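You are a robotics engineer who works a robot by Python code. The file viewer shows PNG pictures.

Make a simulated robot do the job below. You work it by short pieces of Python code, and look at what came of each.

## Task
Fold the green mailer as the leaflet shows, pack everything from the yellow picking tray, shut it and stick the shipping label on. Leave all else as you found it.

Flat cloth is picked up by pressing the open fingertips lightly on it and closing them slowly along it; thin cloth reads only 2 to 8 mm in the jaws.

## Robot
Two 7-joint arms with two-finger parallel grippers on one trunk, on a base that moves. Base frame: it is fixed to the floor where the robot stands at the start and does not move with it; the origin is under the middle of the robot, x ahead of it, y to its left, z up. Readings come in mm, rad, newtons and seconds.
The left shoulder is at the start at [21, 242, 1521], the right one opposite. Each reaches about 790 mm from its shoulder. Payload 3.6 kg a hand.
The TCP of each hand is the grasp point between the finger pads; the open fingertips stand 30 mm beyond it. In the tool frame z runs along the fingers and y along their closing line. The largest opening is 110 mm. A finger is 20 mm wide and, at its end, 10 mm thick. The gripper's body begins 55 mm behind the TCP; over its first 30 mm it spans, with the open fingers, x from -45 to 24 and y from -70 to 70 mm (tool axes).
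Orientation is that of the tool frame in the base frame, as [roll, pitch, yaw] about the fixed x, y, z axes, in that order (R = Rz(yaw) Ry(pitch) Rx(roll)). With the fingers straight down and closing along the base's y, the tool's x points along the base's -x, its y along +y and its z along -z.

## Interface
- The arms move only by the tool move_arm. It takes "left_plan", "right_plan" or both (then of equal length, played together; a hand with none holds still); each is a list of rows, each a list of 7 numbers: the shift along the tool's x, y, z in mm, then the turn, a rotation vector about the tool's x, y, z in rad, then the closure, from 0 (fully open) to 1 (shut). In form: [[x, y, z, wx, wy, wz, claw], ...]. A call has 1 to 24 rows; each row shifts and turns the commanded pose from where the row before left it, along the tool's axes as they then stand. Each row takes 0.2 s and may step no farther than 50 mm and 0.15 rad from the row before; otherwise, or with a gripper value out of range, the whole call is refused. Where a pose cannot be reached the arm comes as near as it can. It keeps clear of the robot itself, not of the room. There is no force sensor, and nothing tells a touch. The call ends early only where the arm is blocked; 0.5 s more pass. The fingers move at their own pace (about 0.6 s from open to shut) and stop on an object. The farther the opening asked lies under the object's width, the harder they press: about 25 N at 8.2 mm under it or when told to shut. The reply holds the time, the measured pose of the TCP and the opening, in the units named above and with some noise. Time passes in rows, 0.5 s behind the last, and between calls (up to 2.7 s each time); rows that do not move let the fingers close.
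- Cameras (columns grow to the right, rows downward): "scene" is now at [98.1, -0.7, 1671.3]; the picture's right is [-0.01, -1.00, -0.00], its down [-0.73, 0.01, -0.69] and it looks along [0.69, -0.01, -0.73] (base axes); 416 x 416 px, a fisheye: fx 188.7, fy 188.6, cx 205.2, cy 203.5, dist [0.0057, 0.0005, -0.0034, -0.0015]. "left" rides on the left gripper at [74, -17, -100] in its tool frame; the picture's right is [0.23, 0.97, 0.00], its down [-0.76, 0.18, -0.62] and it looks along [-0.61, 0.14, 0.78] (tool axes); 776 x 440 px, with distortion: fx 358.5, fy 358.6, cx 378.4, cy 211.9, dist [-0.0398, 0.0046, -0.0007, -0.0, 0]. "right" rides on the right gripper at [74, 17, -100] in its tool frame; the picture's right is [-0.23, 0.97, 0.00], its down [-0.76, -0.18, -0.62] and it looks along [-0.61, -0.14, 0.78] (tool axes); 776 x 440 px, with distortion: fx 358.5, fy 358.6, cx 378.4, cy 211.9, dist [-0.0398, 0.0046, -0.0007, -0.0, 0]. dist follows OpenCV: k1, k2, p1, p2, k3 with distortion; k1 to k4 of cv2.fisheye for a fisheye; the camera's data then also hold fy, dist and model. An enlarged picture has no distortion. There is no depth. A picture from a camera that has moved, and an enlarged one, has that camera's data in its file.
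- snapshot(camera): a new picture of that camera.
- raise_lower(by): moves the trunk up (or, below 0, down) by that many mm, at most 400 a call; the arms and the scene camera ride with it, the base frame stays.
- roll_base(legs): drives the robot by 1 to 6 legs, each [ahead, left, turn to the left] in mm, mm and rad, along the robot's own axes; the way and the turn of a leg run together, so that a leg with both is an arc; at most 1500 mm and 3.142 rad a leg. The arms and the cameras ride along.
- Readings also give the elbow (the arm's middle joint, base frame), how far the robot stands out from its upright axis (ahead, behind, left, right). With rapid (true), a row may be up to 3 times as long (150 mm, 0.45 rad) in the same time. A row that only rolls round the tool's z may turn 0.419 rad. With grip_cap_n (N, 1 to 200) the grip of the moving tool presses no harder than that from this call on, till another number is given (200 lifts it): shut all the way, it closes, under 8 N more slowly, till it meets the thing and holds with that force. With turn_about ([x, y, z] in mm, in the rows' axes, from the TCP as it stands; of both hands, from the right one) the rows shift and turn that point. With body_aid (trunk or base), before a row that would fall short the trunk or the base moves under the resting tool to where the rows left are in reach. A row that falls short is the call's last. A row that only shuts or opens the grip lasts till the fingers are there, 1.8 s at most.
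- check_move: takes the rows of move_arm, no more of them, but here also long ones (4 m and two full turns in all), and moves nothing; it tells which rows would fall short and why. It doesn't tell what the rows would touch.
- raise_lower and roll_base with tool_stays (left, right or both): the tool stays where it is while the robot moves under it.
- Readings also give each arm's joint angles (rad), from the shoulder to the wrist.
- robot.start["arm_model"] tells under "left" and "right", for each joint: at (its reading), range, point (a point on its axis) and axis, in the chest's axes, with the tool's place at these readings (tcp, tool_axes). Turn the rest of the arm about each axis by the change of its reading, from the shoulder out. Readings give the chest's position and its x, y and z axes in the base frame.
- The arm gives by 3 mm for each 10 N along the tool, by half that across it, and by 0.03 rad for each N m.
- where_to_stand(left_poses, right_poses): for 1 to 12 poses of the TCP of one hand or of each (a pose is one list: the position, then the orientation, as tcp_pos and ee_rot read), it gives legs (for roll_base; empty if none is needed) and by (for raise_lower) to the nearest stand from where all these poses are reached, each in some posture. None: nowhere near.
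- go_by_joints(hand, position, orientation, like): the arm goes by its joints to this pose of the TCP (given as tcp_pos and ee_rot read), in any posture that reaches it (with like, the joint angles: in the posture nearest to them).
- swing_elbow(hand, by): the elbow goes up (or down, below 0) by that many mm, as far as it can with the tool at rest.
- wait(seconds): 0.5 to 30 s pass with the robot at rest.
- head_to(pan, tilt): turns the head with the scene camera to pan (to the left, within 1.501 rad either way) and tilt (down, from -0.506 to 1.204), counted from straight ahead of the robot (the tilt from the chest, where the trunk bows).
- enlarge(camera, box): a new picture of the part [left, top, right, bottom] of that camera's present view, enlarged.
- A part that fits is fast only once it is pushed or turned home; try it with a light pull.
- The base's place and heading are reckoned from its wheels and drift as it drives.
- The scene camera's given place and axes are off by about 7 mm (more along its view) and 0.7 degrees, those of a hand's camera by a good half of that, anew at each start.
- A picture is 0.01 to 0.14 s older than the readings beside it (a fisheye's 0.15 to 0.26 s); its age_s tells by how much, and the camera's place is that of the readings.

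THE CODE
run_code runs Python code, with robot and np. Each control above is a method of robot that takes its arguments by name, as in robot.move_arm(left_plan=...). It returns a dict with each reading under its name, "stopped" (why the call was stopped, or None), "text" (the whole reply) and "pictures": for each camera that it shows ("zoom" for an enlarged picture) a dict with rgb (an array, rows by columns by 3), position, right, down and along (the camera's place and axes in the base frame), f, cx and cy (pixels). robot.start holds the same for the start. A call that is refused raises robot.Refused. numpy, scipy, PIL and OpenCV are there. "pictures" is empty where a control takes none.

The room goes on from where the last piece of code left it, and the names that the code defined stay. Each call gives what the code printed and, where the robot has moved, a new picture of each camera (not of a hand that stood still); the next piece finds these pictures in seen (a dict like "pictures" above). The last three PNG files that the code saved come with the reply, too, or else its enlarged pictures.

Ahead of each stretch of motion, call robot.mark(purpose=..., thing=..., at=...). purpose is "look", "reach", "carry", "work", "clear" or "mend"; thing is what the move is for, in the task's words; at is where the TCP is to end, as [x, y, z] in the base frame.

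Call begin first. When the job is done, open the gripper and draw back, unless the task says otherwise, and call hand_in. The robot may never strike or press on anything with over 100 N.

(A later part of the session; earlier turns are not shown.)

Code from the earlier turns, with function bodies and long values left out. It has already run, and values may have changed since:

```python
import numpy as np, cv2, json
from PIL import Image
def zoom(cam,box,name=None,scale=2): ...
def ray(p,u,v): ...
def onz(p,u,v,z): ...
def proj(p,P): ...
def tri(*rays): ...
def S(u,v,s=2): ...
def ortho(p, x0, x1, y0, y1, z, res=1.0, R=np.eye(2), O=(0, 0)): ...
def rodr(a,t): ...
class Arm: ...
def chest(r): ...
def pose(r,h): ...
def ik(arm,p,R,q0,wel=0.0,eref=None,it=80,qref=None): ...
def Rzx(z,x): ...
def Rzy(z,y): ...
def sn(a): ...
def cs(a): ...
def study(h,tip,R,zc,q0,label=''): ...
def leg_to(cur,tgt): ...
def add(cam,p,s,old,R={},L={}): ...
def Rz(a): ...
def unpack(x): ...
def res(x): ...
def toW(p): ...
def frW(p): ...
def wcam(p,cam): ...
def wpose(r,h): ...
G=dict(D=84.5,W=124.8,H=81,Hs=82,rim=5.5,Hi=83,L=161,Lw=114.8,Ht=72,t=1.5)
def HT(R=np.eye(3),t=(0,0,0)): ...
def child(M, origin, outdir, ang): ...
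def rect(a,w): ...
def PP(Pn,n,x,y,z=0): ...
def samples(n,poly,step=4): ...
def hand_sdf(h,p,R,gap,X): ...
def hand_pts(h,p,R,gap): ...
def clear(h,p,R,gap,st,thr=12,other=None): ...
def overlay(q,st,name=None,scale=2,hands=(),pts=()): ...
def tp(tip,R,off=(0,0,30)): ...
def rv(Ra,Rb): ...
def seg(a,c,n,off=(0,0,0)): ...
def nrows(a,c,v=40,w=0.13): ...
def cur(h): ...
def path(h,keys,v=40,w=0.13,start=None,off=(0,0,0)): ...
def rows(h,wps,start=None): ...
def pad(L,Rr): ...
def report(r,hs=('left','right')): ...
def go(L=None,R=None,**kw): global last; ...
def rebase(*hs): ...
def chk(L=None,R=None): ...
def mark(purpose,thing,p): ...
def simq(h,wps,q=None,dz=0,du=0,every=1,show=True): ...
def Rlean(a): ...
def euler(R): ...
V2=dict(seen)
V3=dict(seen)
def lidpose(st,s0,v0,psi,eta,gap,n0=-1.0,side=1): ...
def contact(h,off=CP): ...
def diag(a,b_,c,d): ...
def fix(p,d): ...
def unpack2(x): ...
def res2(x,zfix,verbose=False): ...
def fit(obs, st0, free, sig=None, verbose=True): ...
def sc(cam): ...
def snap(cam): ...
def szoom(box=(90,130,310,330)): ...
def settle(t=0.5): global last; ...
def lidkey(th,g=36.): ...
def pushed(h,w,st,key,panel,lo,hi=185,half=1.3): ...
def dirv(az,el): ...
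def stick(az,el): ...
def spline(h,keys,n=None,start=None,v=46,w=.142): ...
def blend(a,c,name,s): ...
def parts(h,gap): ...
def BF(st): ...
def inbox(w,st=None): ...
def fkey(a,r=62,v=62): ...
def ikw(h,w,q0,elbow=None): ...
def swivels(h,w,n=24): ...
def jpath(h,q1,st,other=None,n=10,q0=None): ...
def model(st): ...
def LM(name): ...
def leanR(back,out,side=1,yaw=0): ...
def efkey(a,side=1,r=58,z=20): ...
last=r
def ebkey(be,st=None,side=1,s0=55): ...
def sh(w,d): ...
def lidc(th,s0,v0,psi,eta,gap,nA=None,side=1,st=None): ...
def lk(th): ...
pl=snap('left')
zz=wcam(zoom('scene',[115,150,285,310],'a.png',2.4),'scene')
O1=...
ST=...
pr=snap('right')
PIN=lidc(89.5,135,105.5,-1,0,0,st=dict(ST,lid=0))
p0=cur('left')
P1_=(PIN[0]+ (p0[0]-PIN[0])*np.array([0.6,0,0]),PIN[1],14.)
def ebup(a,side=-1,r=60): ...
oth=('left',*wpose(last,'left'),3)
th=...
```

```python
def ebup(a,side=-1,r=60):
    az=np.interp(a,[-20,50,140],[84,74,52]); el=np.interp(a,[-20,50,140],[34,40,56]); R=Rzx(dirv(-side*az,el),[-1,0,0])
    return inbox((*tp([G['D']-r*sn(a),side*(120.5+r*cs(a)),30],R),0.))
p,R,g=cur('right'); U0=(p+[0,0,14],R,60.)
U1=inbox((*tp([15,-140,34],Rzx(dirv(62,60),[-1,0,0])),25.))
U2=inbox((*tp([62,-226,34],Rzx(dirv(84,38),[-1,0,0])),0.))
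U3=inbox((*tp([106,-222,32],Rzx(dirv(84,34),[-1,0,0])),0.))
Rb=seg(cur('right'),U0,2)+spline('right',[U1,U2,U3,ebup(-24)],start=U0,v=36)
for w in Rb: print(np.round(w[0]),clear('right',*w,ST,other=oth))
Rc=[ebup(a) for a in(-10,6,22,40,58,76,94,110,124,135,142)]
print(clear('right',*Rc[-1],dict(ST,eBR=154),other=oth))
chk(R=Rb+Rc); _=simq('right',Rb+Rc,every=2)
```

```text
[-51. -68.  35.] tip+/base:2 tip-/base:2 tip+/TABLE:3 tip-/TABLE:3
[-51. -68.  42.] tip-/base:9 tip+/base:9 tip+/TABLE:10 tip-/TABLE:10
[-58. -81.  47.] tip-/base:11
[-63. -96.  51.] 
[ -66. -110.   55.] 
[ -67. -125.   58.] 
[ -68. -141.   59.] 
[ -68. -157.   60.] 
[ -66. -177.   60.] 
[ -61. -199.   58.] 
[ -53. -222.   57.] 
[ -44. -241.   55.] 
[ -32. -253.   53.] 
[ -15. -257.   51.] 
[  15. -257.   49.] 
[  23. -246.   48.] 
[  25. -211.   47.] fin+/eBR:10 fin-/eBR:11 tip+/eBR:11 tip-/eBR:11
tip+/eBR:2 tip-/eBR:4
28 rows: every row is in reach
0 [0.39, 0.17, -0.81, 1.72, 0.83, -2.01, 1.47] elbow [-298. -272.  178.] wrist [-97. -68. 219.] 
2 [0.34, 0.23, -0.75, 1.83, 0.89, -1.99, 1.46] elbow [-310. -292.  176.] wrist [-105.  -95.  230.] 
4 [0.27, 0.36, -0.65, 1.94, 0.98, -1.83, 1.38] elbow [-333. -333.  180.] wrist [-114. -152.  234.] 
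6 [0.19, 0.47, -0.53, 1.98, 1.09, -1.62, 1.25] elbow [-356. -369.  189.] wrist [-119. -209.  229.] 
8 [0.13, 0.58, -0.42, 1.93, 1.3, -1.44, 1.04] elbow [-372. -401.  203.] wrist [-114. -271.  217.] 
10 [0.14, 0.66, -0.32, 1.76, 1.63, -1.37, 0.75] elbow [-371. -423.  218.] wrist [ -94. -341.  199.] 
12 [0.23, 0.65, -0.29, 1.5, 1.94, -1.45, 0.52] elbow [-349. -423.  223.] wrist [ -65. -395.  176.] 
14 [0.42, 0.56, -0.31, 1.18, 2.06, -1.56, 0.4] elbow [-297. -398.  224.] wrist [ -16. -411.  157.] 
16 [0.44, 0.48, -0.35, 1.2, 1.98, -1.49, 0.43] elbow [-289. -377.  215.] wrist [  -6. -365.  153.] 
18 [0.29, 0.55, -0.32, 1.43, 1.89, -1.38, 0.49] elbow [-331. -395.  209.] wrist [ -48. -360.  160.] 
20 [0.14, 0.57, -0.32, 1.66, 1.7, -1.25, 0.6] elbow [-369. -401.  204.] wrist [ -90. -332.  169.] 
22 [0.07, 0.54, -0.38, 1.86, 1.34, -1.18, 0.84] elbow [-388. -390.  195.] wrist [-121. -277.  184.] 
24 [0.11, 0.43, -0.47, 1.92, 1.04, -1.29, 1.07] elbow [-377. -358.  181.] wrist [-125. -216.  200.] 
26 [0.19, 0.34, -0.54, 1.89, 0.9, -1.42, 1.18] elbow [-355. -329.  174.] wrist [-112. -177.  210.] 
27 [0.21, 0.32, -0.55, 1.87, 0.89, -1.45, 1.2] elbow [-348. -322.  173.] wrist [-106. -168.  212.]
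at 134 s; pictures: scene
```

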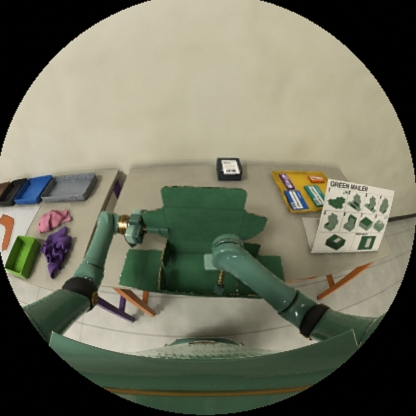

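```python
zl=wcam(zoom('scene',[290,160,410,280],'a.png',2.2),'scene')
def crop(p,box,s):
    l,t,r_,b_=box; return Image.fromarray(p['rgb'][t:b_,l:r_]).resize(((r_-l)*s,(b_-t)*s),Image.BICUBIC)
im=Image.new('RGB',(1200,700)); im.paste(crop(V2['scene'],(280,190,380,275),6),(0,0)); im.paste(crop(V3['scene'],(305,140,405,250),6),(600,0)); im.save('b.png')
```

```text
at 134 s; pictures: a.png, b.png
```

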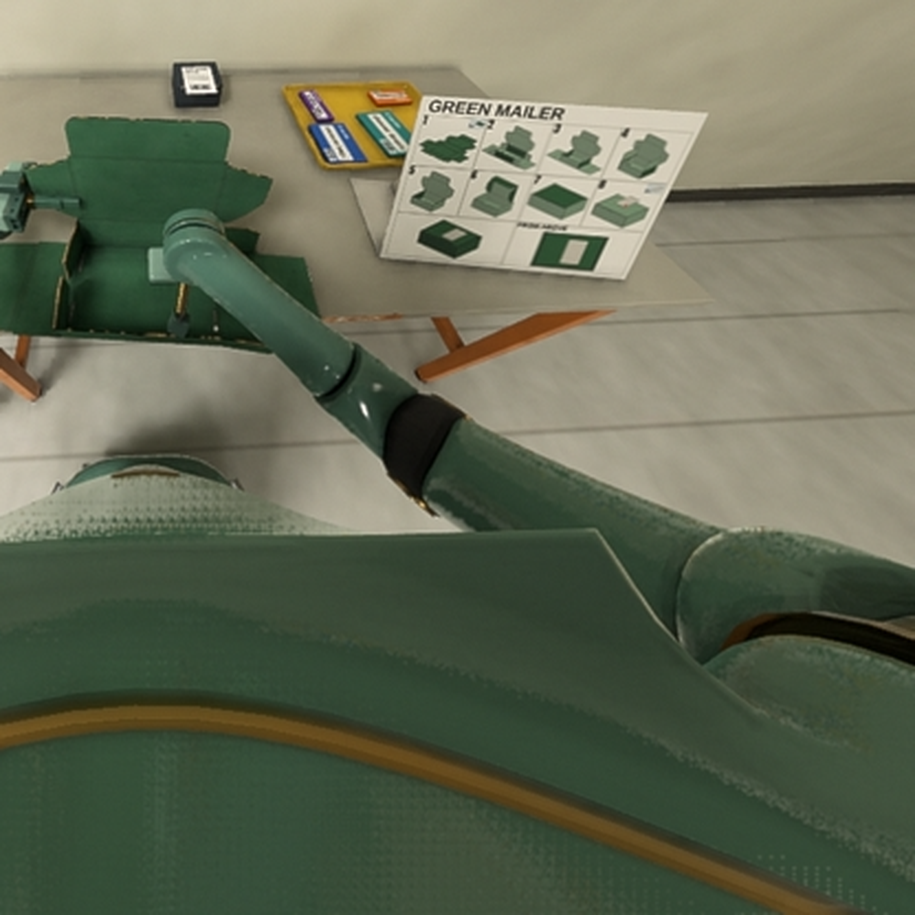

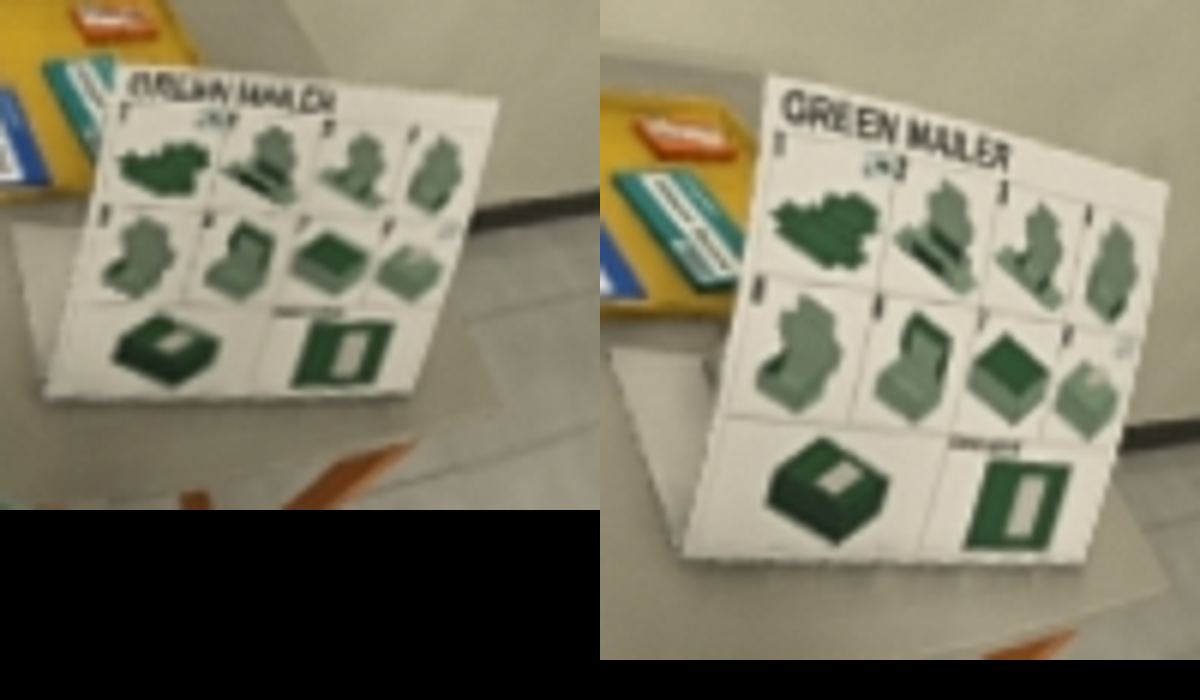

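```python
c2=wcam(V2['scene'],'scene'); c3=wcam(V3['scene'],'scene')
LF={}
for n,a,c,d in [('TL',(422,96),(118,65),(768,73)),('TR',(709,113),(499,100),(1170,186)),('BL',(379,257),(48,396),(683,556)),('BR',(625,280),(411,395),(1085,563)),('foot',(348,179),(14,226),(611,349))]:
    X,e=tri(ray(zl,*S(*a,2.2)),ray(c2,280+(c[0]+.5)/6-.5,190+(c[1]+.5)/6-.5),ray(c3,305+(d[0]-600+.5)/6-.5,140+(d[1]+.5)/6-.5)); LF[n]=X; print(n,X,np.round(e,1))
print([np.round(onz(zl,*S(*a,2.2),0)) for a in((379,257),(625,280),(348,179))])
def leaf_pts():
    a=np.linspace(0,1,40)[:,None,None]; c=np.linspace(0,1,30)[None,:,None]
    return ((LF['BL']*(1-a)+LF['BR']*a)*(1-c)+(LF['TL']*(1-a)+LF['TR']*a)*c).reshape(-1,3)
LFP=leaf_pts()
def leafd(w): 
    d=hand_sdf('right',*w,LFP); k=min(d,key=lambda k:d[k].min()); return k,round(d[k].min())
print([leafd(w) for w in Rb[8:]+Rc[:3]])
```

```text
TL [ 125.6 -457.7  268.1] [2.2 1.1 1.2]
TR [  67.3 -874.8  268.9] [2.  2.9 2.6]
BL [ -13.1 -450.1   -4.3] [3.3 2.1 1.6]
BR [ -83.2 -848.6   13.5] [2.2 0.7 1.6]
foot [ 170.5 -469.2    1.1] [3.7 1.4 3. ]
[array([ -18., -443.,    0.]), array([ -78., -864.,    0.]), array([ 170., -465.,    0.])]
[('body', 192), ('body', 163), ('body', 133), ('body', 105), ('neck', 81), ('wrist', 58), ('wrist', 29), ('wrist', 28), ('wrist', 52), ('wrist', 63), ('wrist', 83), ('wrist', 106)]
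at 134 s; pictures: none, as the robot has not moved
```

```python
U2=inbox((*tp([62,-222,34],Rzx(dirv(82,46),[-1,0,0])),0.))
U3=inbox((*tp([106,-216,32],Rzx(dirv(82,43),[-1,0,0])),0.))
Rb=seg(cur('right'),U0,2)+spline('right',[U1,U2,U3,ebup(-24)],start=U0,v=40)
print([clear('right',*w,ST,other=oth) for w in Rb[2:]],[leafd(w)[1] for w in Rb])
mark('reach','back right ear of the green mailer',Rb[-1][0]); r=go(R=Rb[:7]); settle()
zz=wcam(zoom('scene',[115,150,300,320]),'scene'); _=overlay(zz,ST,'a.png',2.4)
pr=snap('right'); _=overlay(wcam(pr,'right'),ST,'b.png',1.5)
```

```text
['tip-/base:12', '', '', '', '', '', '', '', 'tip+/eBR:10', '', 'fin+/eBR:10 fin-/eBR:11 tip+/eBR:11 tip-/eBR:11'] [321, 322, 306, 287, 265, 241, 214, 171, 124, 90, 61, 46, 52]
t 135.7 stopped: None | []
 left: tcp [ 39.9 126.4 138.8] err [2.3 1.6 3.8] rot [0. 2. 4.] gap 2.5 q [0.59, 0.183, -0.058, 0.904, 2.445, -2.114, -0.997] elbow [-222.  297.  214.]
 right: tcp [ -67.9 -158.9   66.4] err [-0.3  1.2  6.4] rot [  1.  -8. -11.] gap 23.9 q [0.138, 0.522, -0.442, 1.997, 1.18, -1.534, 1.169] elbow [-368. -385.  193.]
at 136 s; pictures: scene, right, a.png, b.png
```

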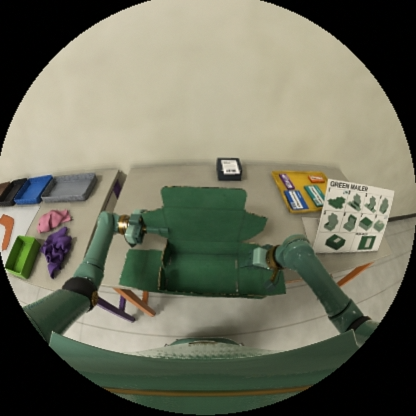

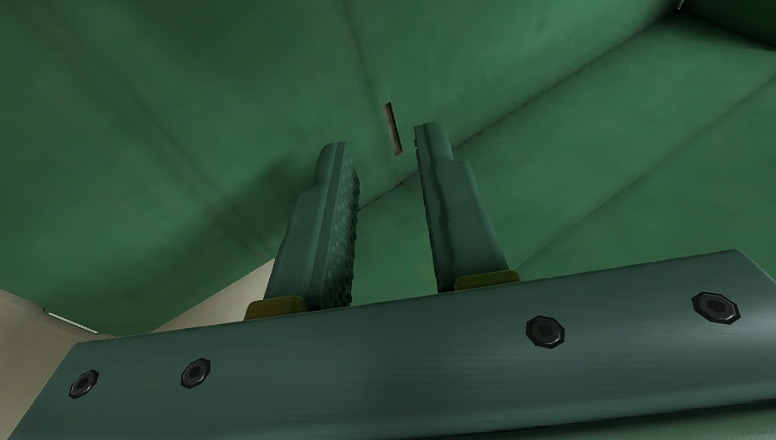

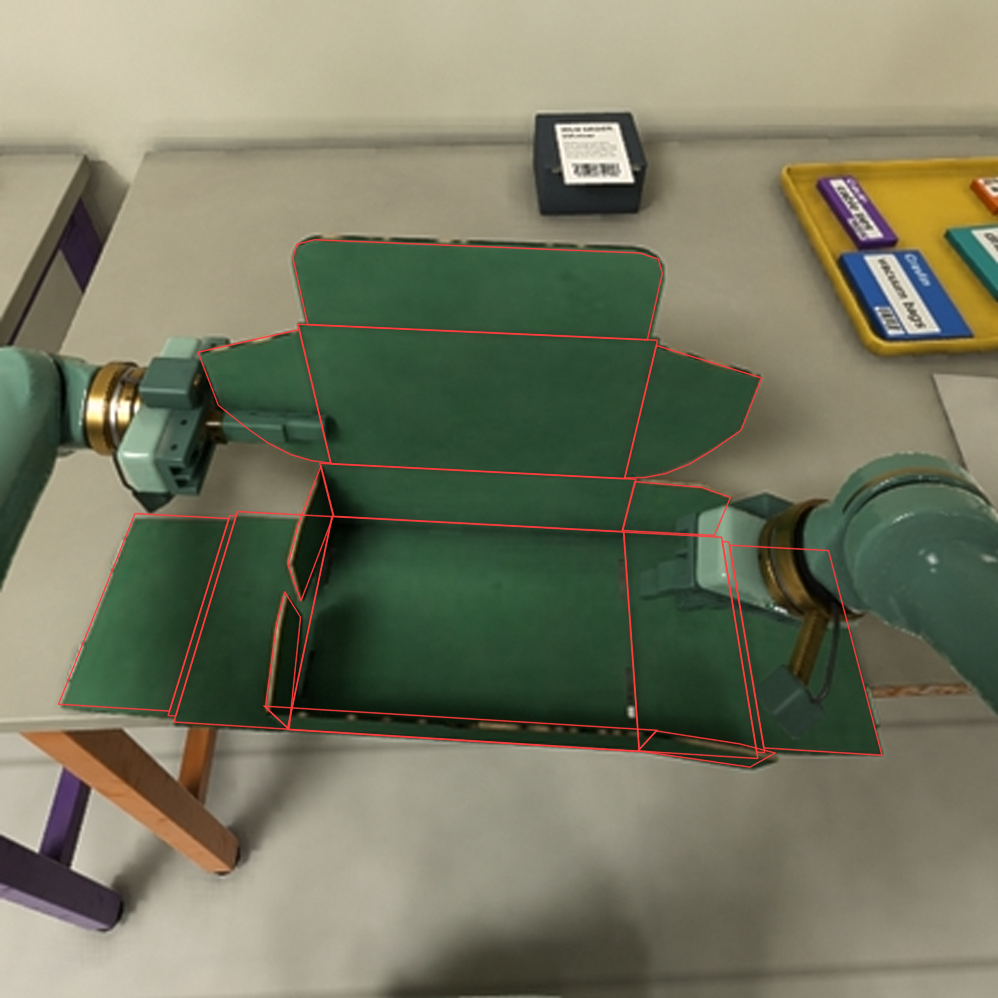

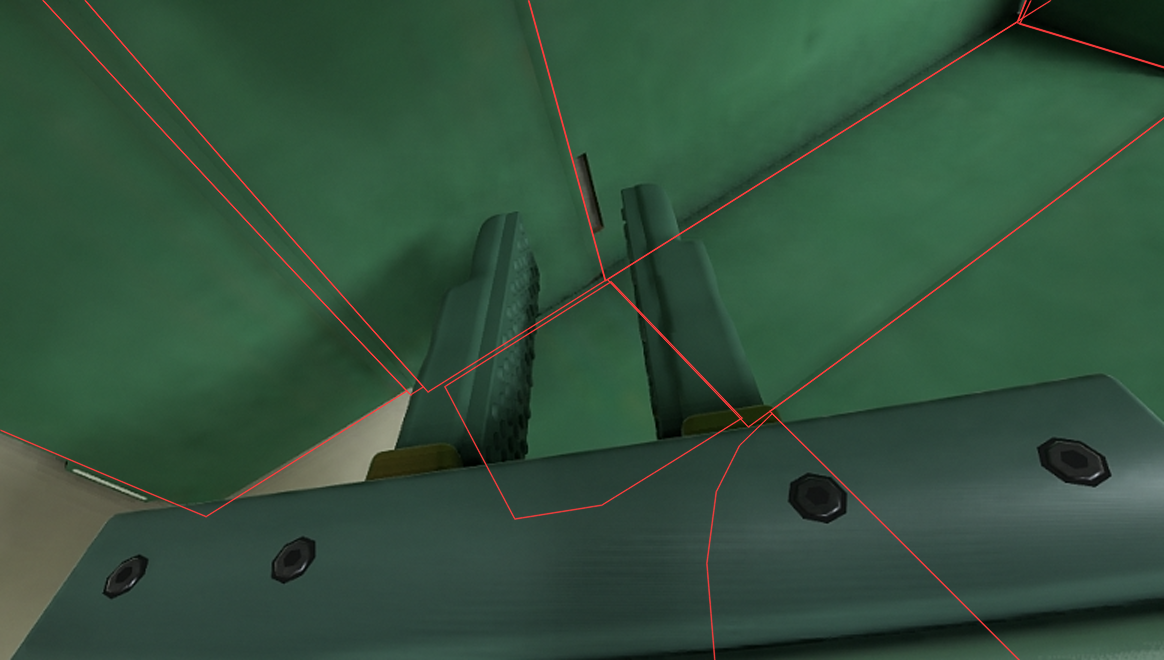

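```python
rebase('right'); ST.update(u=-61.8,v=-2.5)
Rb2=spline('right',[U2,U3,ebup(-24)],v=40)
print([clear('right',*w,ST,other=oth) for w in Rb2],[leafd(w)[1] for w in Rb2])
r=go(R=Rb2)
Rc=[ebup(a) for a in(-10,6,22,40,58,76,94,110,124,135,143)]
mark('work','back right ear of the green mailer',Rc[-1][0]); r=go(R=Rc); report(settle(1.0))
pr=snap('right'); _=overlay(wcam(pr,'right'),dict(ST,eBR=155),'b.png',1.5)
zz=wcam(zoom('scene',[115,150,300,320]),'scene'); _=overlay(zz,dict(ST,eBR=155),'a.png',2.4)
```

```text
['', '', '', '', '', '', 'fin+/eBR:10 fin-/eBR:11 tip+/eBR:11 tip-/eBR:11'] [173, 134, 102, 81, 55, 46, 52]
t 138.0 stopped: None | []
 left: tcp [ 39.9 125.9 138.8] err [2.3 1.2 3.8] rot [2. 2. 2.] gap 2.5 q [0.59, 0.182, -0.056, 0.904, 2.445, -2.114, -0.998] elbow [-222.  297.  214.]
 right: tcp [  22.6 -211.2   47.3] err [-1.8  0.6  0.5] rot [-1.  9.  3.] gap 0.1 q [0.428, 0.471, -0.318, 1.211, 1.97, -1.517, 0.447] elbow [-292. -375.  214.]
SHORT
t 140.3 stopped: stopped in row 10 (left hand): the arm was blocked; the commanded pose is now the measured one | ['stopped in row 10 (left hand): the arm was blocked; the commanded pose is now the measured one']
 left: tcp [ 43.3 146.2 139.9] err [ 5.7 21.4  4.9] rot [-1. 14. 13.] gap 5.7 q [0.616, 0.216, -0.054, 0.855, 2.492, -2.152, -0.983] elbow [-215.  305.  222.]
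 right: tcp [ -57.7 -131.7   52.8] err [-25.2 -40.1  -2.1] rot [184. -29.   8.] gap 0.1 q [0.037, 0.417, -0.38, 1.927, 1.086, -1.232, 0.934] elbow [-398. -357.  180.]
t 141.3 stopped: None | []
 left: tcp [ 44.  146.2 140.6] err [ 6.4 21.4  5.6] rot [-2. 11.  8.] gap 5.6 q [0.618, 0.216, -0.056, 0.853, 2.492, -2.154, -0.983] elbow [-216.  305.  221.]
 right: tcp [ -56.9 -130.3   52.2] err [-24.4 -38.8  -2.7] rot [168. -20.   9.] gap 0.1 q [0.045, 0.414, -0.386, 1.929, 1.073, -1.257, 0.956] elbow [-399. -354.  181.]
at 141 s; pictures: scene, right, left, b.png, a.png
```

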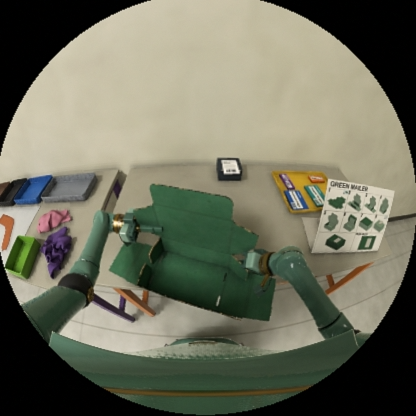

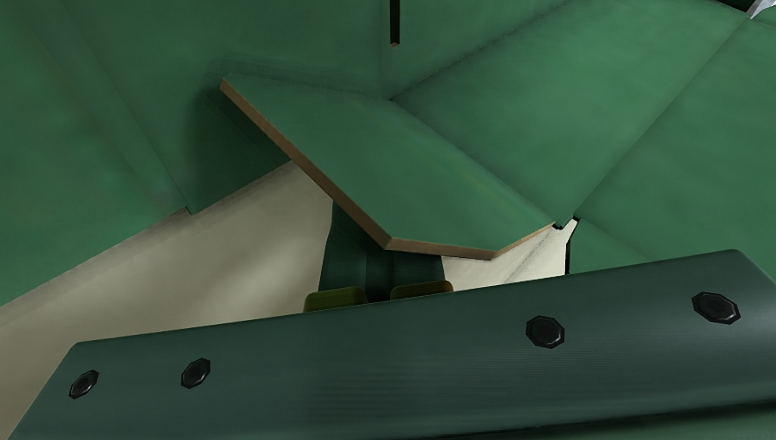

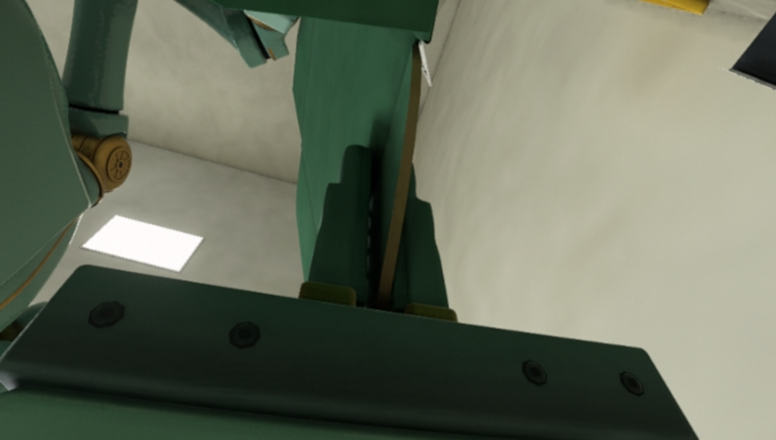

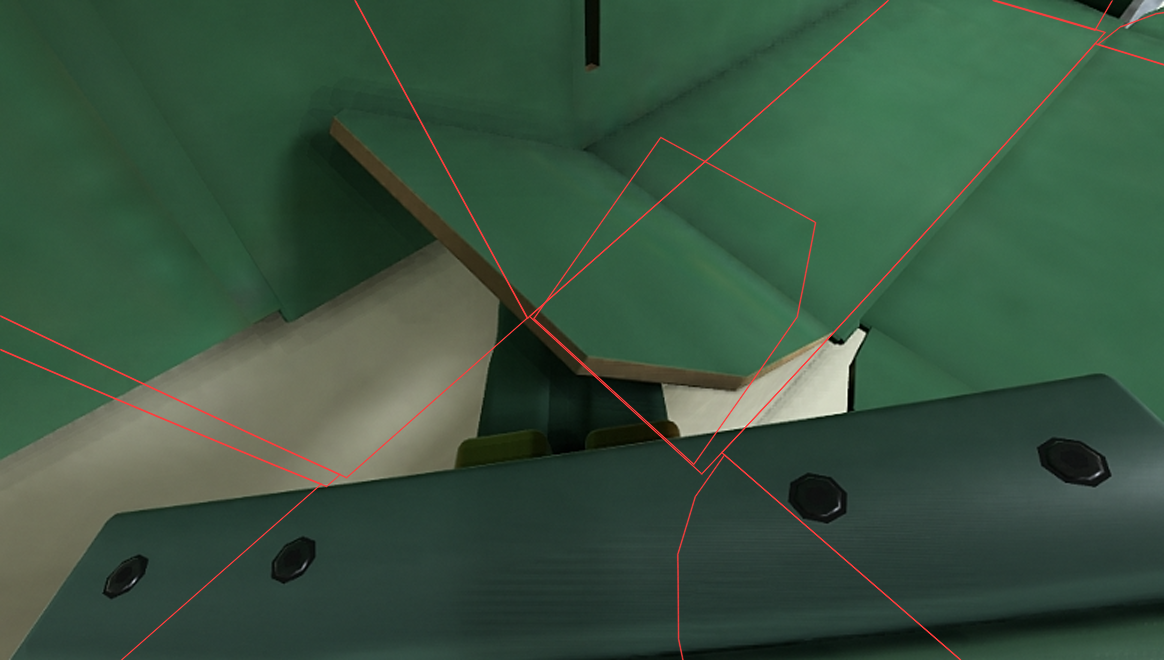

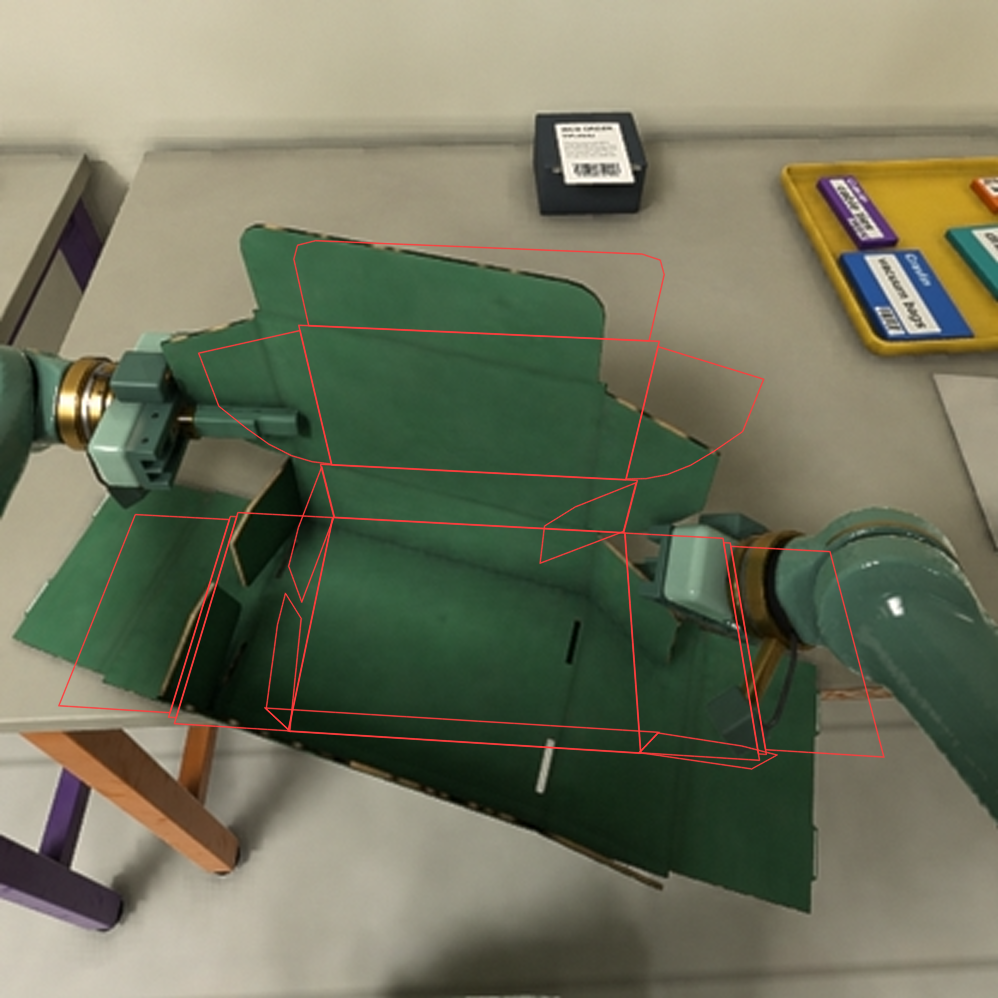

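```python
rebase('left','right')
zz=wcam(zoom('scene',[100,165,300,335],'a.png',2.4),'scene')
pr=snap('right'); pl=snap('left')
_=zoom('right',[170,30,620,300],'b.png',1.4)
```

```text
at 141 s; pictures: a.png, b.png
```

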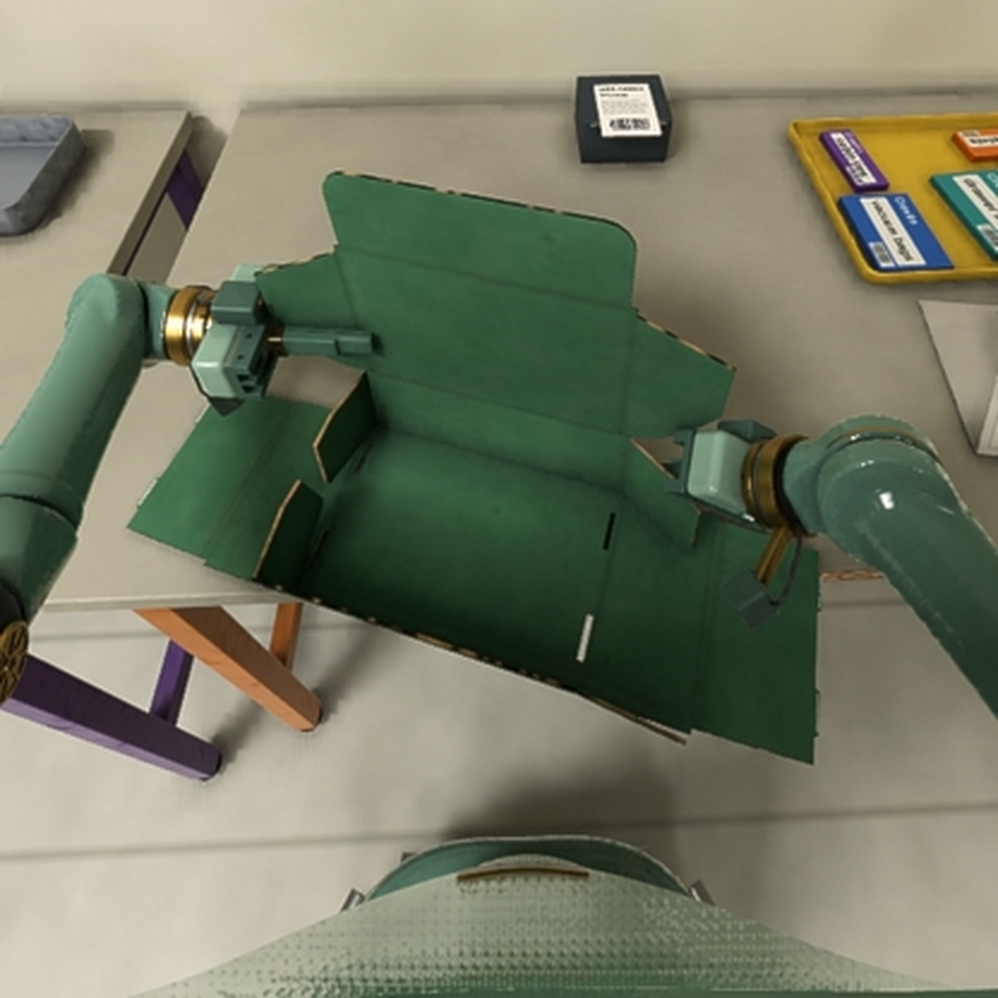

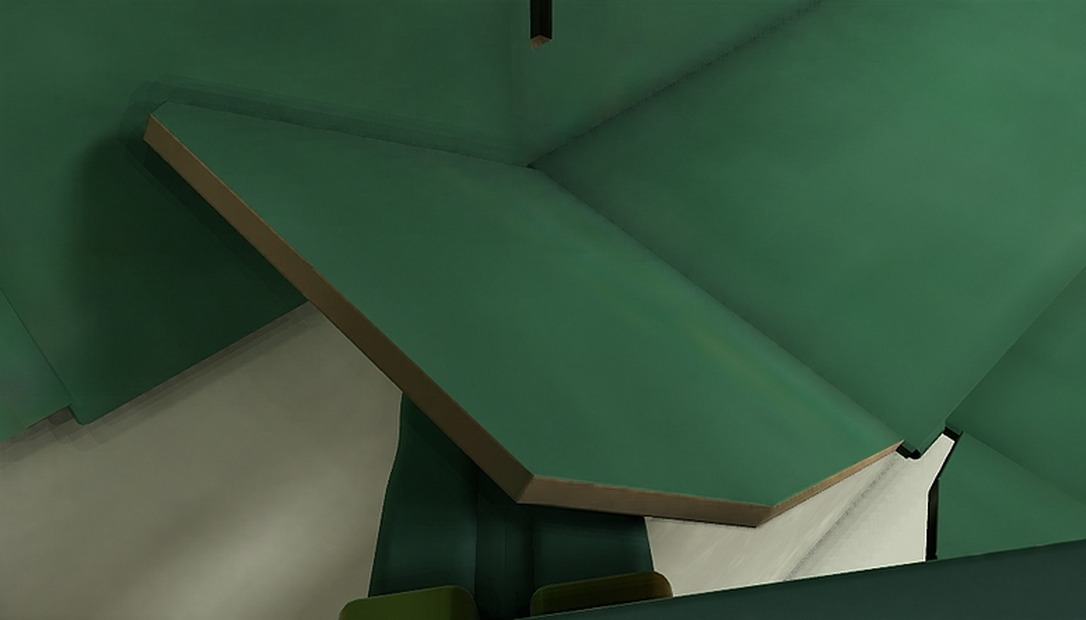

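```python
O1=dict(lidCL=(335,247),lidCR=(638,313),dustAL=(256,276),dustAR=(736,370),innFL=(127,528),rimFL=(205,562),slotFR=(585,638),slotBR=(609,531),innFR=(812,765),innBR=(818,551),rimFR=(692,733),eBlowL=(326,482),eBtipL=(315,446),frontCL=(254,579),eFtipL=(300,481),eFtipR=(686,741),tuckCL=(329,175),tuckCR=(628,230),backCL=(365,371),backCR=(632,439),eBlowR=(694,546))
S3=fit([(zz,2.4,O1),(wcam(pr,'right'),1,dict(eBlowR=(223,79),eBtipR=(387,244),eBchR=(492,254),backCR=(557,226),baseBR=(391,99),rimBR=(190,212),notchR=(576,218)))],dict(ST,yaw=-22,u=-95,v=5,eBR=45),['u','v','yaw','w','B','lid','eBL','F','eFL','dL','eBR','roll'],sig=dict(w=1.,lid=5,roll=2))
_=overlay(zz,S3,'a.png',2.4)
Pn=model(S3); I=np.linalg.inv
print('left tip in lid',I(Pn['lid'][0])@np.r_[contact('left',(0,0,30)),1],'root',I(Pn['lid'][0])@np.r_[contact('left',(0,0,-55)),1])
print('right tip in base',I(Pn['base'][0])@np.r_[contact('right',(0,0,30)),1]); print(clear('right',*cur('right'),S3)); print(clear('left',*cur('left'),S3))
```

```text
{'u': '-83.3+-0.4', 'v': '47.8+-0.3', 'yaw': '-19.5+-0.1', 'w': '6.5+-0.6', 'B': '84.1+-0.5', 'lid': '3.5+-0.7', 'eBL': '80.1+-0.9', 'F': '81.5+-0.6', 'eFL': '85.0+-0.8', 'dL': '15.7+-1.3', 'eBR': '30.4+-0.8', 'roll': '-2.2+-0.1'}
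   {'lidCL': (0, -1), 'lidCR': (-1, -2), 'dustAL': (-3, -1), 'dustAR': (2, -4), 'innFL': (1, 1), 'rimFL': (-2, 3), 'slotFR': (0, -2), 'slotBR': (1, 0), 'innFR': (2, 1), 'innBR': (1, 0), 'rimFR': (-2, 2), 'eBlowL': (2, -1), 'eBtipL': (-1, 0), 'frontCL': (-3, -1), 'eFtipL': (0, 0), 'eFtipR': (0, 0), 'tuckCL': (-1, 1), 'tuckCR': (1, 2), 'backCL': (0, -2), 'backCR': (-1, -2), 'eBlowR': (-4, 1)}
   {'eBlowR': (-2, 2), 'eBtipR': (-3, -1), 'eBchR': (-2, -1), 'backCR': (1, -1), 'baseBR': (-3, 2), 'rimBR': (1, 0), 'notchR': (-1, -3)}
left tip in lid [ 56.1 101.   -1.7   1. ] root [ 59.8 183.2  19.6   1. ]
right tip in base [  90.5 -140.8   17.6    1. ]
fin+/eBR:-1 tip+/eBR:0 body/dR:3 tip-/eBR:5 fin-/eBR:8 tip-/sR:9 tip+/B:10 body/eBR:11
body/dL:-2 tip+/dL:-2 tip+/lid:-2 fin+/dL:-1 tip-/lid:-1 fin-/dL:0 boss/dL:1 tip-/dL:1
at 141 s; pictures: a.png
```

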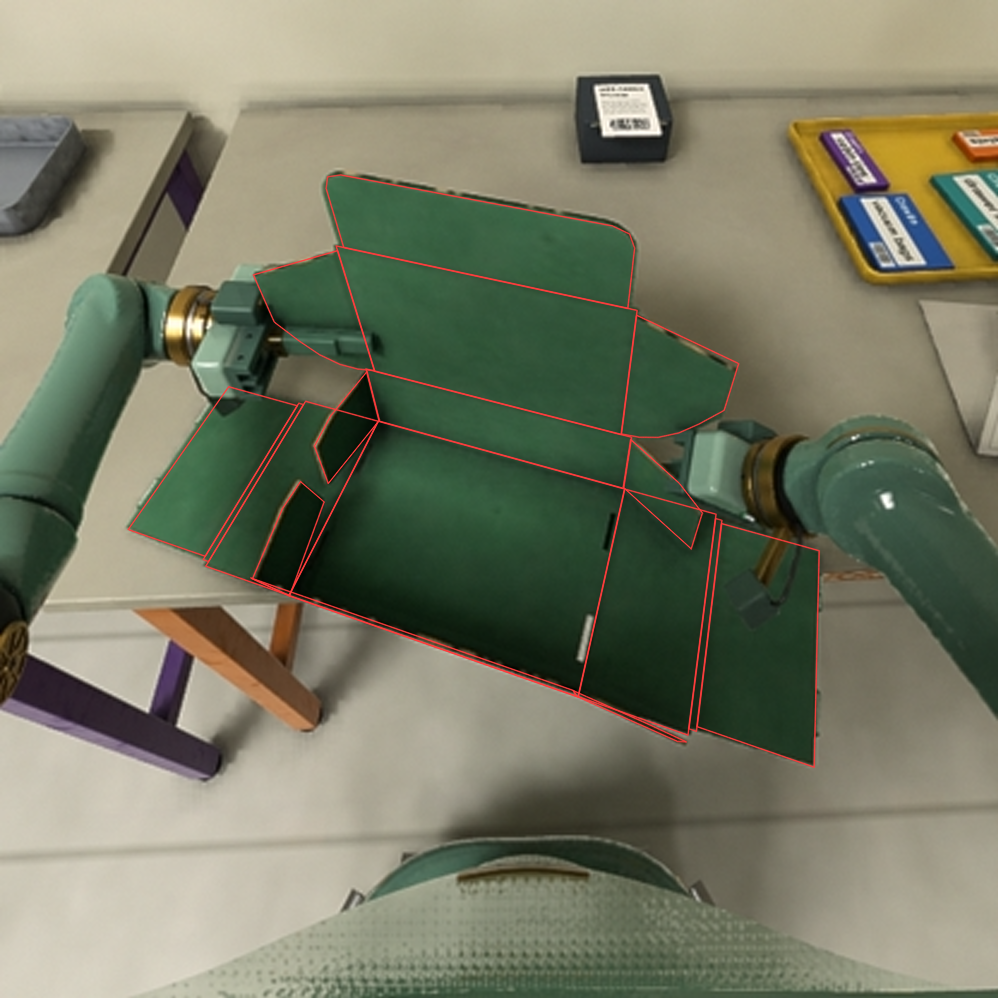

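```python
Sx=dict(ST,u=-58,v=24,yaw=-5.5,eBR=15,B=88)
def ebup(a,side=-1,r=60,st=None,z=30):
    az=np.interp(a,[-20,50,140],[84,74,52]); el=np.interp(a,[-20,50,140],[34,40,56]); R=Rzx(dirv(-side*az,el),[-1,0,0])
    return inbox((*tp([G['D']-r*sn(a),side*(120.5+r*cs(a)),z],R),0.),st)
Rt=ebup(-24,r=70,st=Sx); c0=cur('right')
m1=(c0[0]+[14,-16,0],c0[1],0.)
Rp=seg(c0,m1,2)+spline('right',[Rt],7,start=m1)
for i,w in enumerate(Rp):
    f=max(0,(i-1)/7); s_={k:S3.get(k,0)*(1-f)+Sx.get(k,0)*f for k in S3}; print(np.round(w[0]),clear('right',*w,s_),leafd(w))
mark('mend','green mailer',Rt[0]); r=go(R=Rp); report(settle())
zz=wcam(zoom('scene',[100,165,300,335],'a.png',2.4),'scene'); pl=snap('left')
```

```text
[ -50. -138.   52.] body/dR:-4 fin+/eBR:9 tip+/eBR:10 tip-/sR:11 ('body', 216)
[ -43. -146.   52.] body/dR:-10 ('body', 206)
[ -32. -153.   51.] body/dR:-8 ('body', 190)
[ -22. -160.   51.] body/dR:-2 ('wrist', 171)
[ -11. -167.   50.] body/dR:3 ('wrist', 149)
[  -0. -174.   49.] body/dR:10 ('wrist', 127)
[  10. -181.   48.]  ('wrist', 105)
[  21. -188.   48.]  ('wrist', 83)
[  32. -195.   47.]  ('wrist', 62)
t 143.6 stopped: None | []
 left: tcp [ 44.5 146.  140.4] err [ 0.5 -0.2 -0.2] rot [ 3. -3. 10.] gap 2.5 q [0.609, 0.216, -0.051, 0.869, 2.48, -2.14, -0.986] elbow [-219.  305.  218.]
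 right: tcp [  32.4 -195.2   47. ] err [ 0.9 -0.5  0.2] rot [ 7.  5. -1.] gap 0.1 q [0.45, 0.433, -0.33, 1.192, 1.934, -1.496, 0.45] elbow [-283. -362.  213.]
t 144.1 stopped: None | []
 left: tcp [ 44.5 146.  140.4] err [ 0.5 -0.2 -0.2] rot [ 5. -2.  9.] gap 2.5 q [0.611, 0.216, -0.051, 0.869, 2.48, -2.14, -0.986] elbow [-219.  305.  218.]
 right: tcp [  32.  -195.    46.7] err [ 0.5 -0.2 -0.1] rot [-1.  1. -2.] gap 0.1 q [0.447, 0.433, -0.33, 1.197, 1.929, -1.492, 0.452] elbow [-283. -366.  210.]
at 144 s; pictures: scene, right, left, a.png
```

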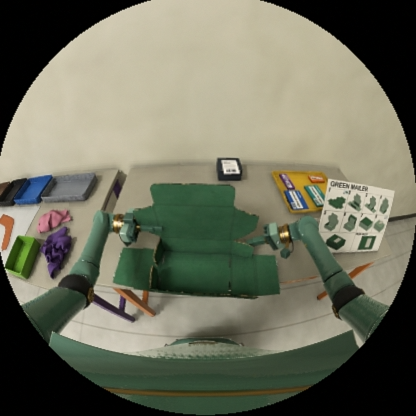

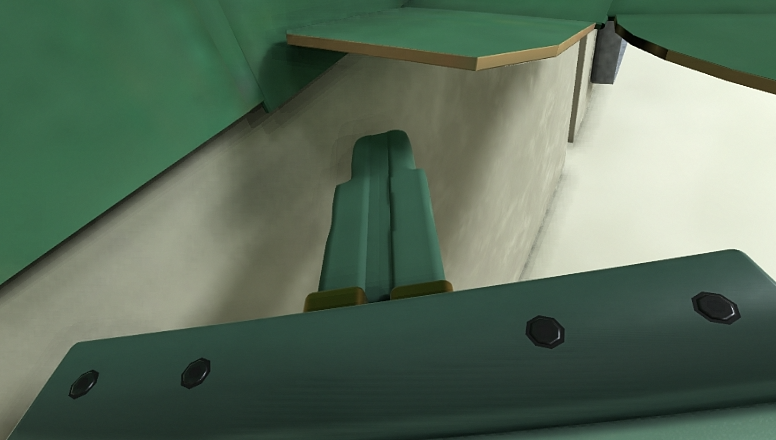

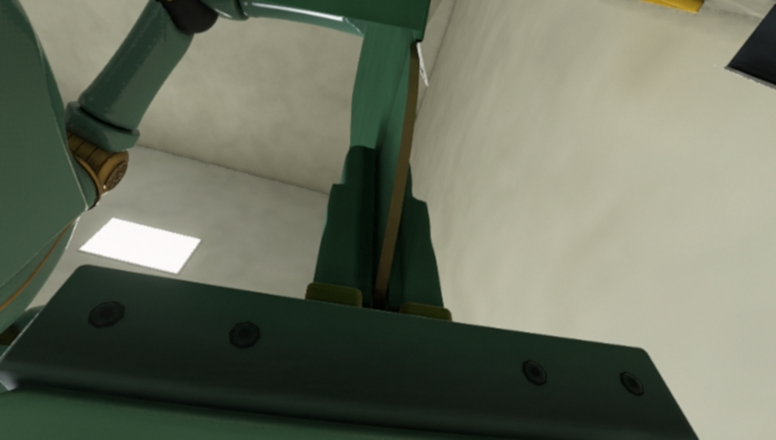

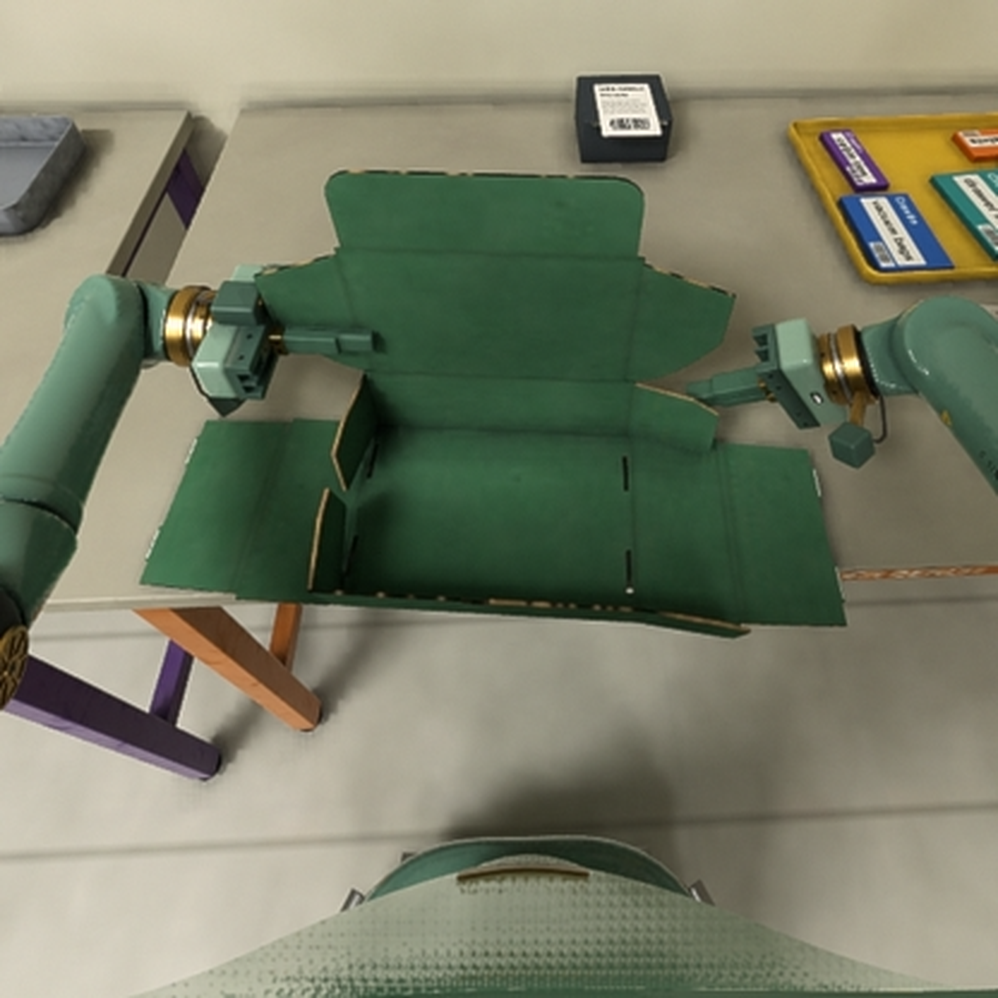

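```python
pr=snap('right')
O1=dict(lidCL=(337,248),lidCR=(643,257),dustAL=(256,277),dustAR=(736,295),dustBR=(722,342),innFL=(140,585),innBL=(205,421),rimBL=(293,420),rimFL=(236,599),slotFR=(630,571),slotBR=(626,473),slotBL=(372,461),innFR=(846,626),innBR=(808,450),eBlowL=(345,490),eBtipL=(334,454),frontCL=(310,589),eFtipL=(328,490),eFtipR=(748,631),tuckCL=(332,179),tuckCR=(634,184),backCL=(364,372),backCR=(637,382),eBlowR=(712,451),eBtipR=(718,414))
S4=fit([(zz,2.4,O1),(wcam(pr,'right'),1,dict(eBlowR=(289,35),eBtipR=(476,62),eBchR=(556,50),backCR=(600,25),rimBR=(268,112),notchR=(613,22)))],dict(Sx,w=3,roll=-1,pivot=30),['u','v','yaw','w','B','lid','eBL','F','eFL','eFR','dL','dR','eBR','roll','tilt'],sig=dict(w=3.,lid=5,roll=3,tilt=3))
_=overlay(zz,S4,'a.png',2.4); _=overlay(wcam(pr,'right'),S4,'b.png',1.5)
Pn=model(S4)
for n in('baseFL','baseBL','baseFR','baseBR','innFR','innBR'): print(n,PP(Pn,*LM(n)))
print('left tip in lid',I(Pn['lid'][0])@np.r_[contact('left',(0,0,30)),1],'root',I(Pn['lid'][0])@np.r_[contact('left',(0,0,-55)),1])
print(np.round(wpose(last,'left')[1],3).tolist())
```

```text
{'u': '-59.8+-0.4', 'v': '22.2+-0.3', 'yaw': '-5.6+-0.1', 'w': '3.5+-0.5', 'B': '83.2+-0.5', 'lid': '4.1+-0.6', 'eBL': '81.1+-0.8', 'F': '84.0+-0.9', 'eFL': '83.8+-0.8', 'eFR': '-6.0+-0.8', 'dL': '2.1+-1.2', 'dR': '3.9+-0.8', 'eBR': '14.0+-0.5', 'roll': '-1.3+-0.1', 'tilt': '1.3+-0.5'}
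   {'lidCL': (-1, -1), 'lidCR': (0, 0), 'dustAL': (-3, -1), 'dustAR': (0, 0), 'dustBR': (0, 0), 'innFL': (0, 1), 'innBL': (4, 0), 'rimBL': (1, -2), 'rimFL': (-1, 2), 'slotFR': (-1, 0), 'slotBR': (0, 1), 'slotBL': (0, 0), 'innFR': (1, 1), 'innBR': (-1, -1), 'eBlowL': (1, 0), 'eBtipL': (-1, 0), 'frontCL': (-2, 0), 'eFtipL': (0, 0), 'eFtipR': (1, 0), 'tuckCL': (-2, -2), 'tuckCR': (2, 1), 'backCL': (0, -2), 'backCR': (-2, -1), 'eBlowR': (-5, 1), 'eBtipR': (0, 1)}
   {'eBlowR': (-2, 2), 'eBtipR': (-1, 0), 'eBchR': (0, 0), 'backCR': (1, 1), 'rimBR': (1, 1), 'notchR': (-3, -2)}
baseFL [-131.4  154.2   -2.1]
baseBL [ 36.1 137.6   2.1]
baseFR [-155.9  -93.     2.8]
baseBR [  11.6 -109.5    7. ]
innFR [-165.  -261.9    6.4]
innBR [ -12.8 -276.9   10.2]
left tip in lid [ 56.7 100.6   0.8   1. ] root [ 60.  185.6   2.5   1. ]
[[-0.017, 0.997, -0.08], [0.021, -0.079, -0.997], [-1.0, -0.018, -0.019]]
at 144 s; pictures: a.png, b.png
```

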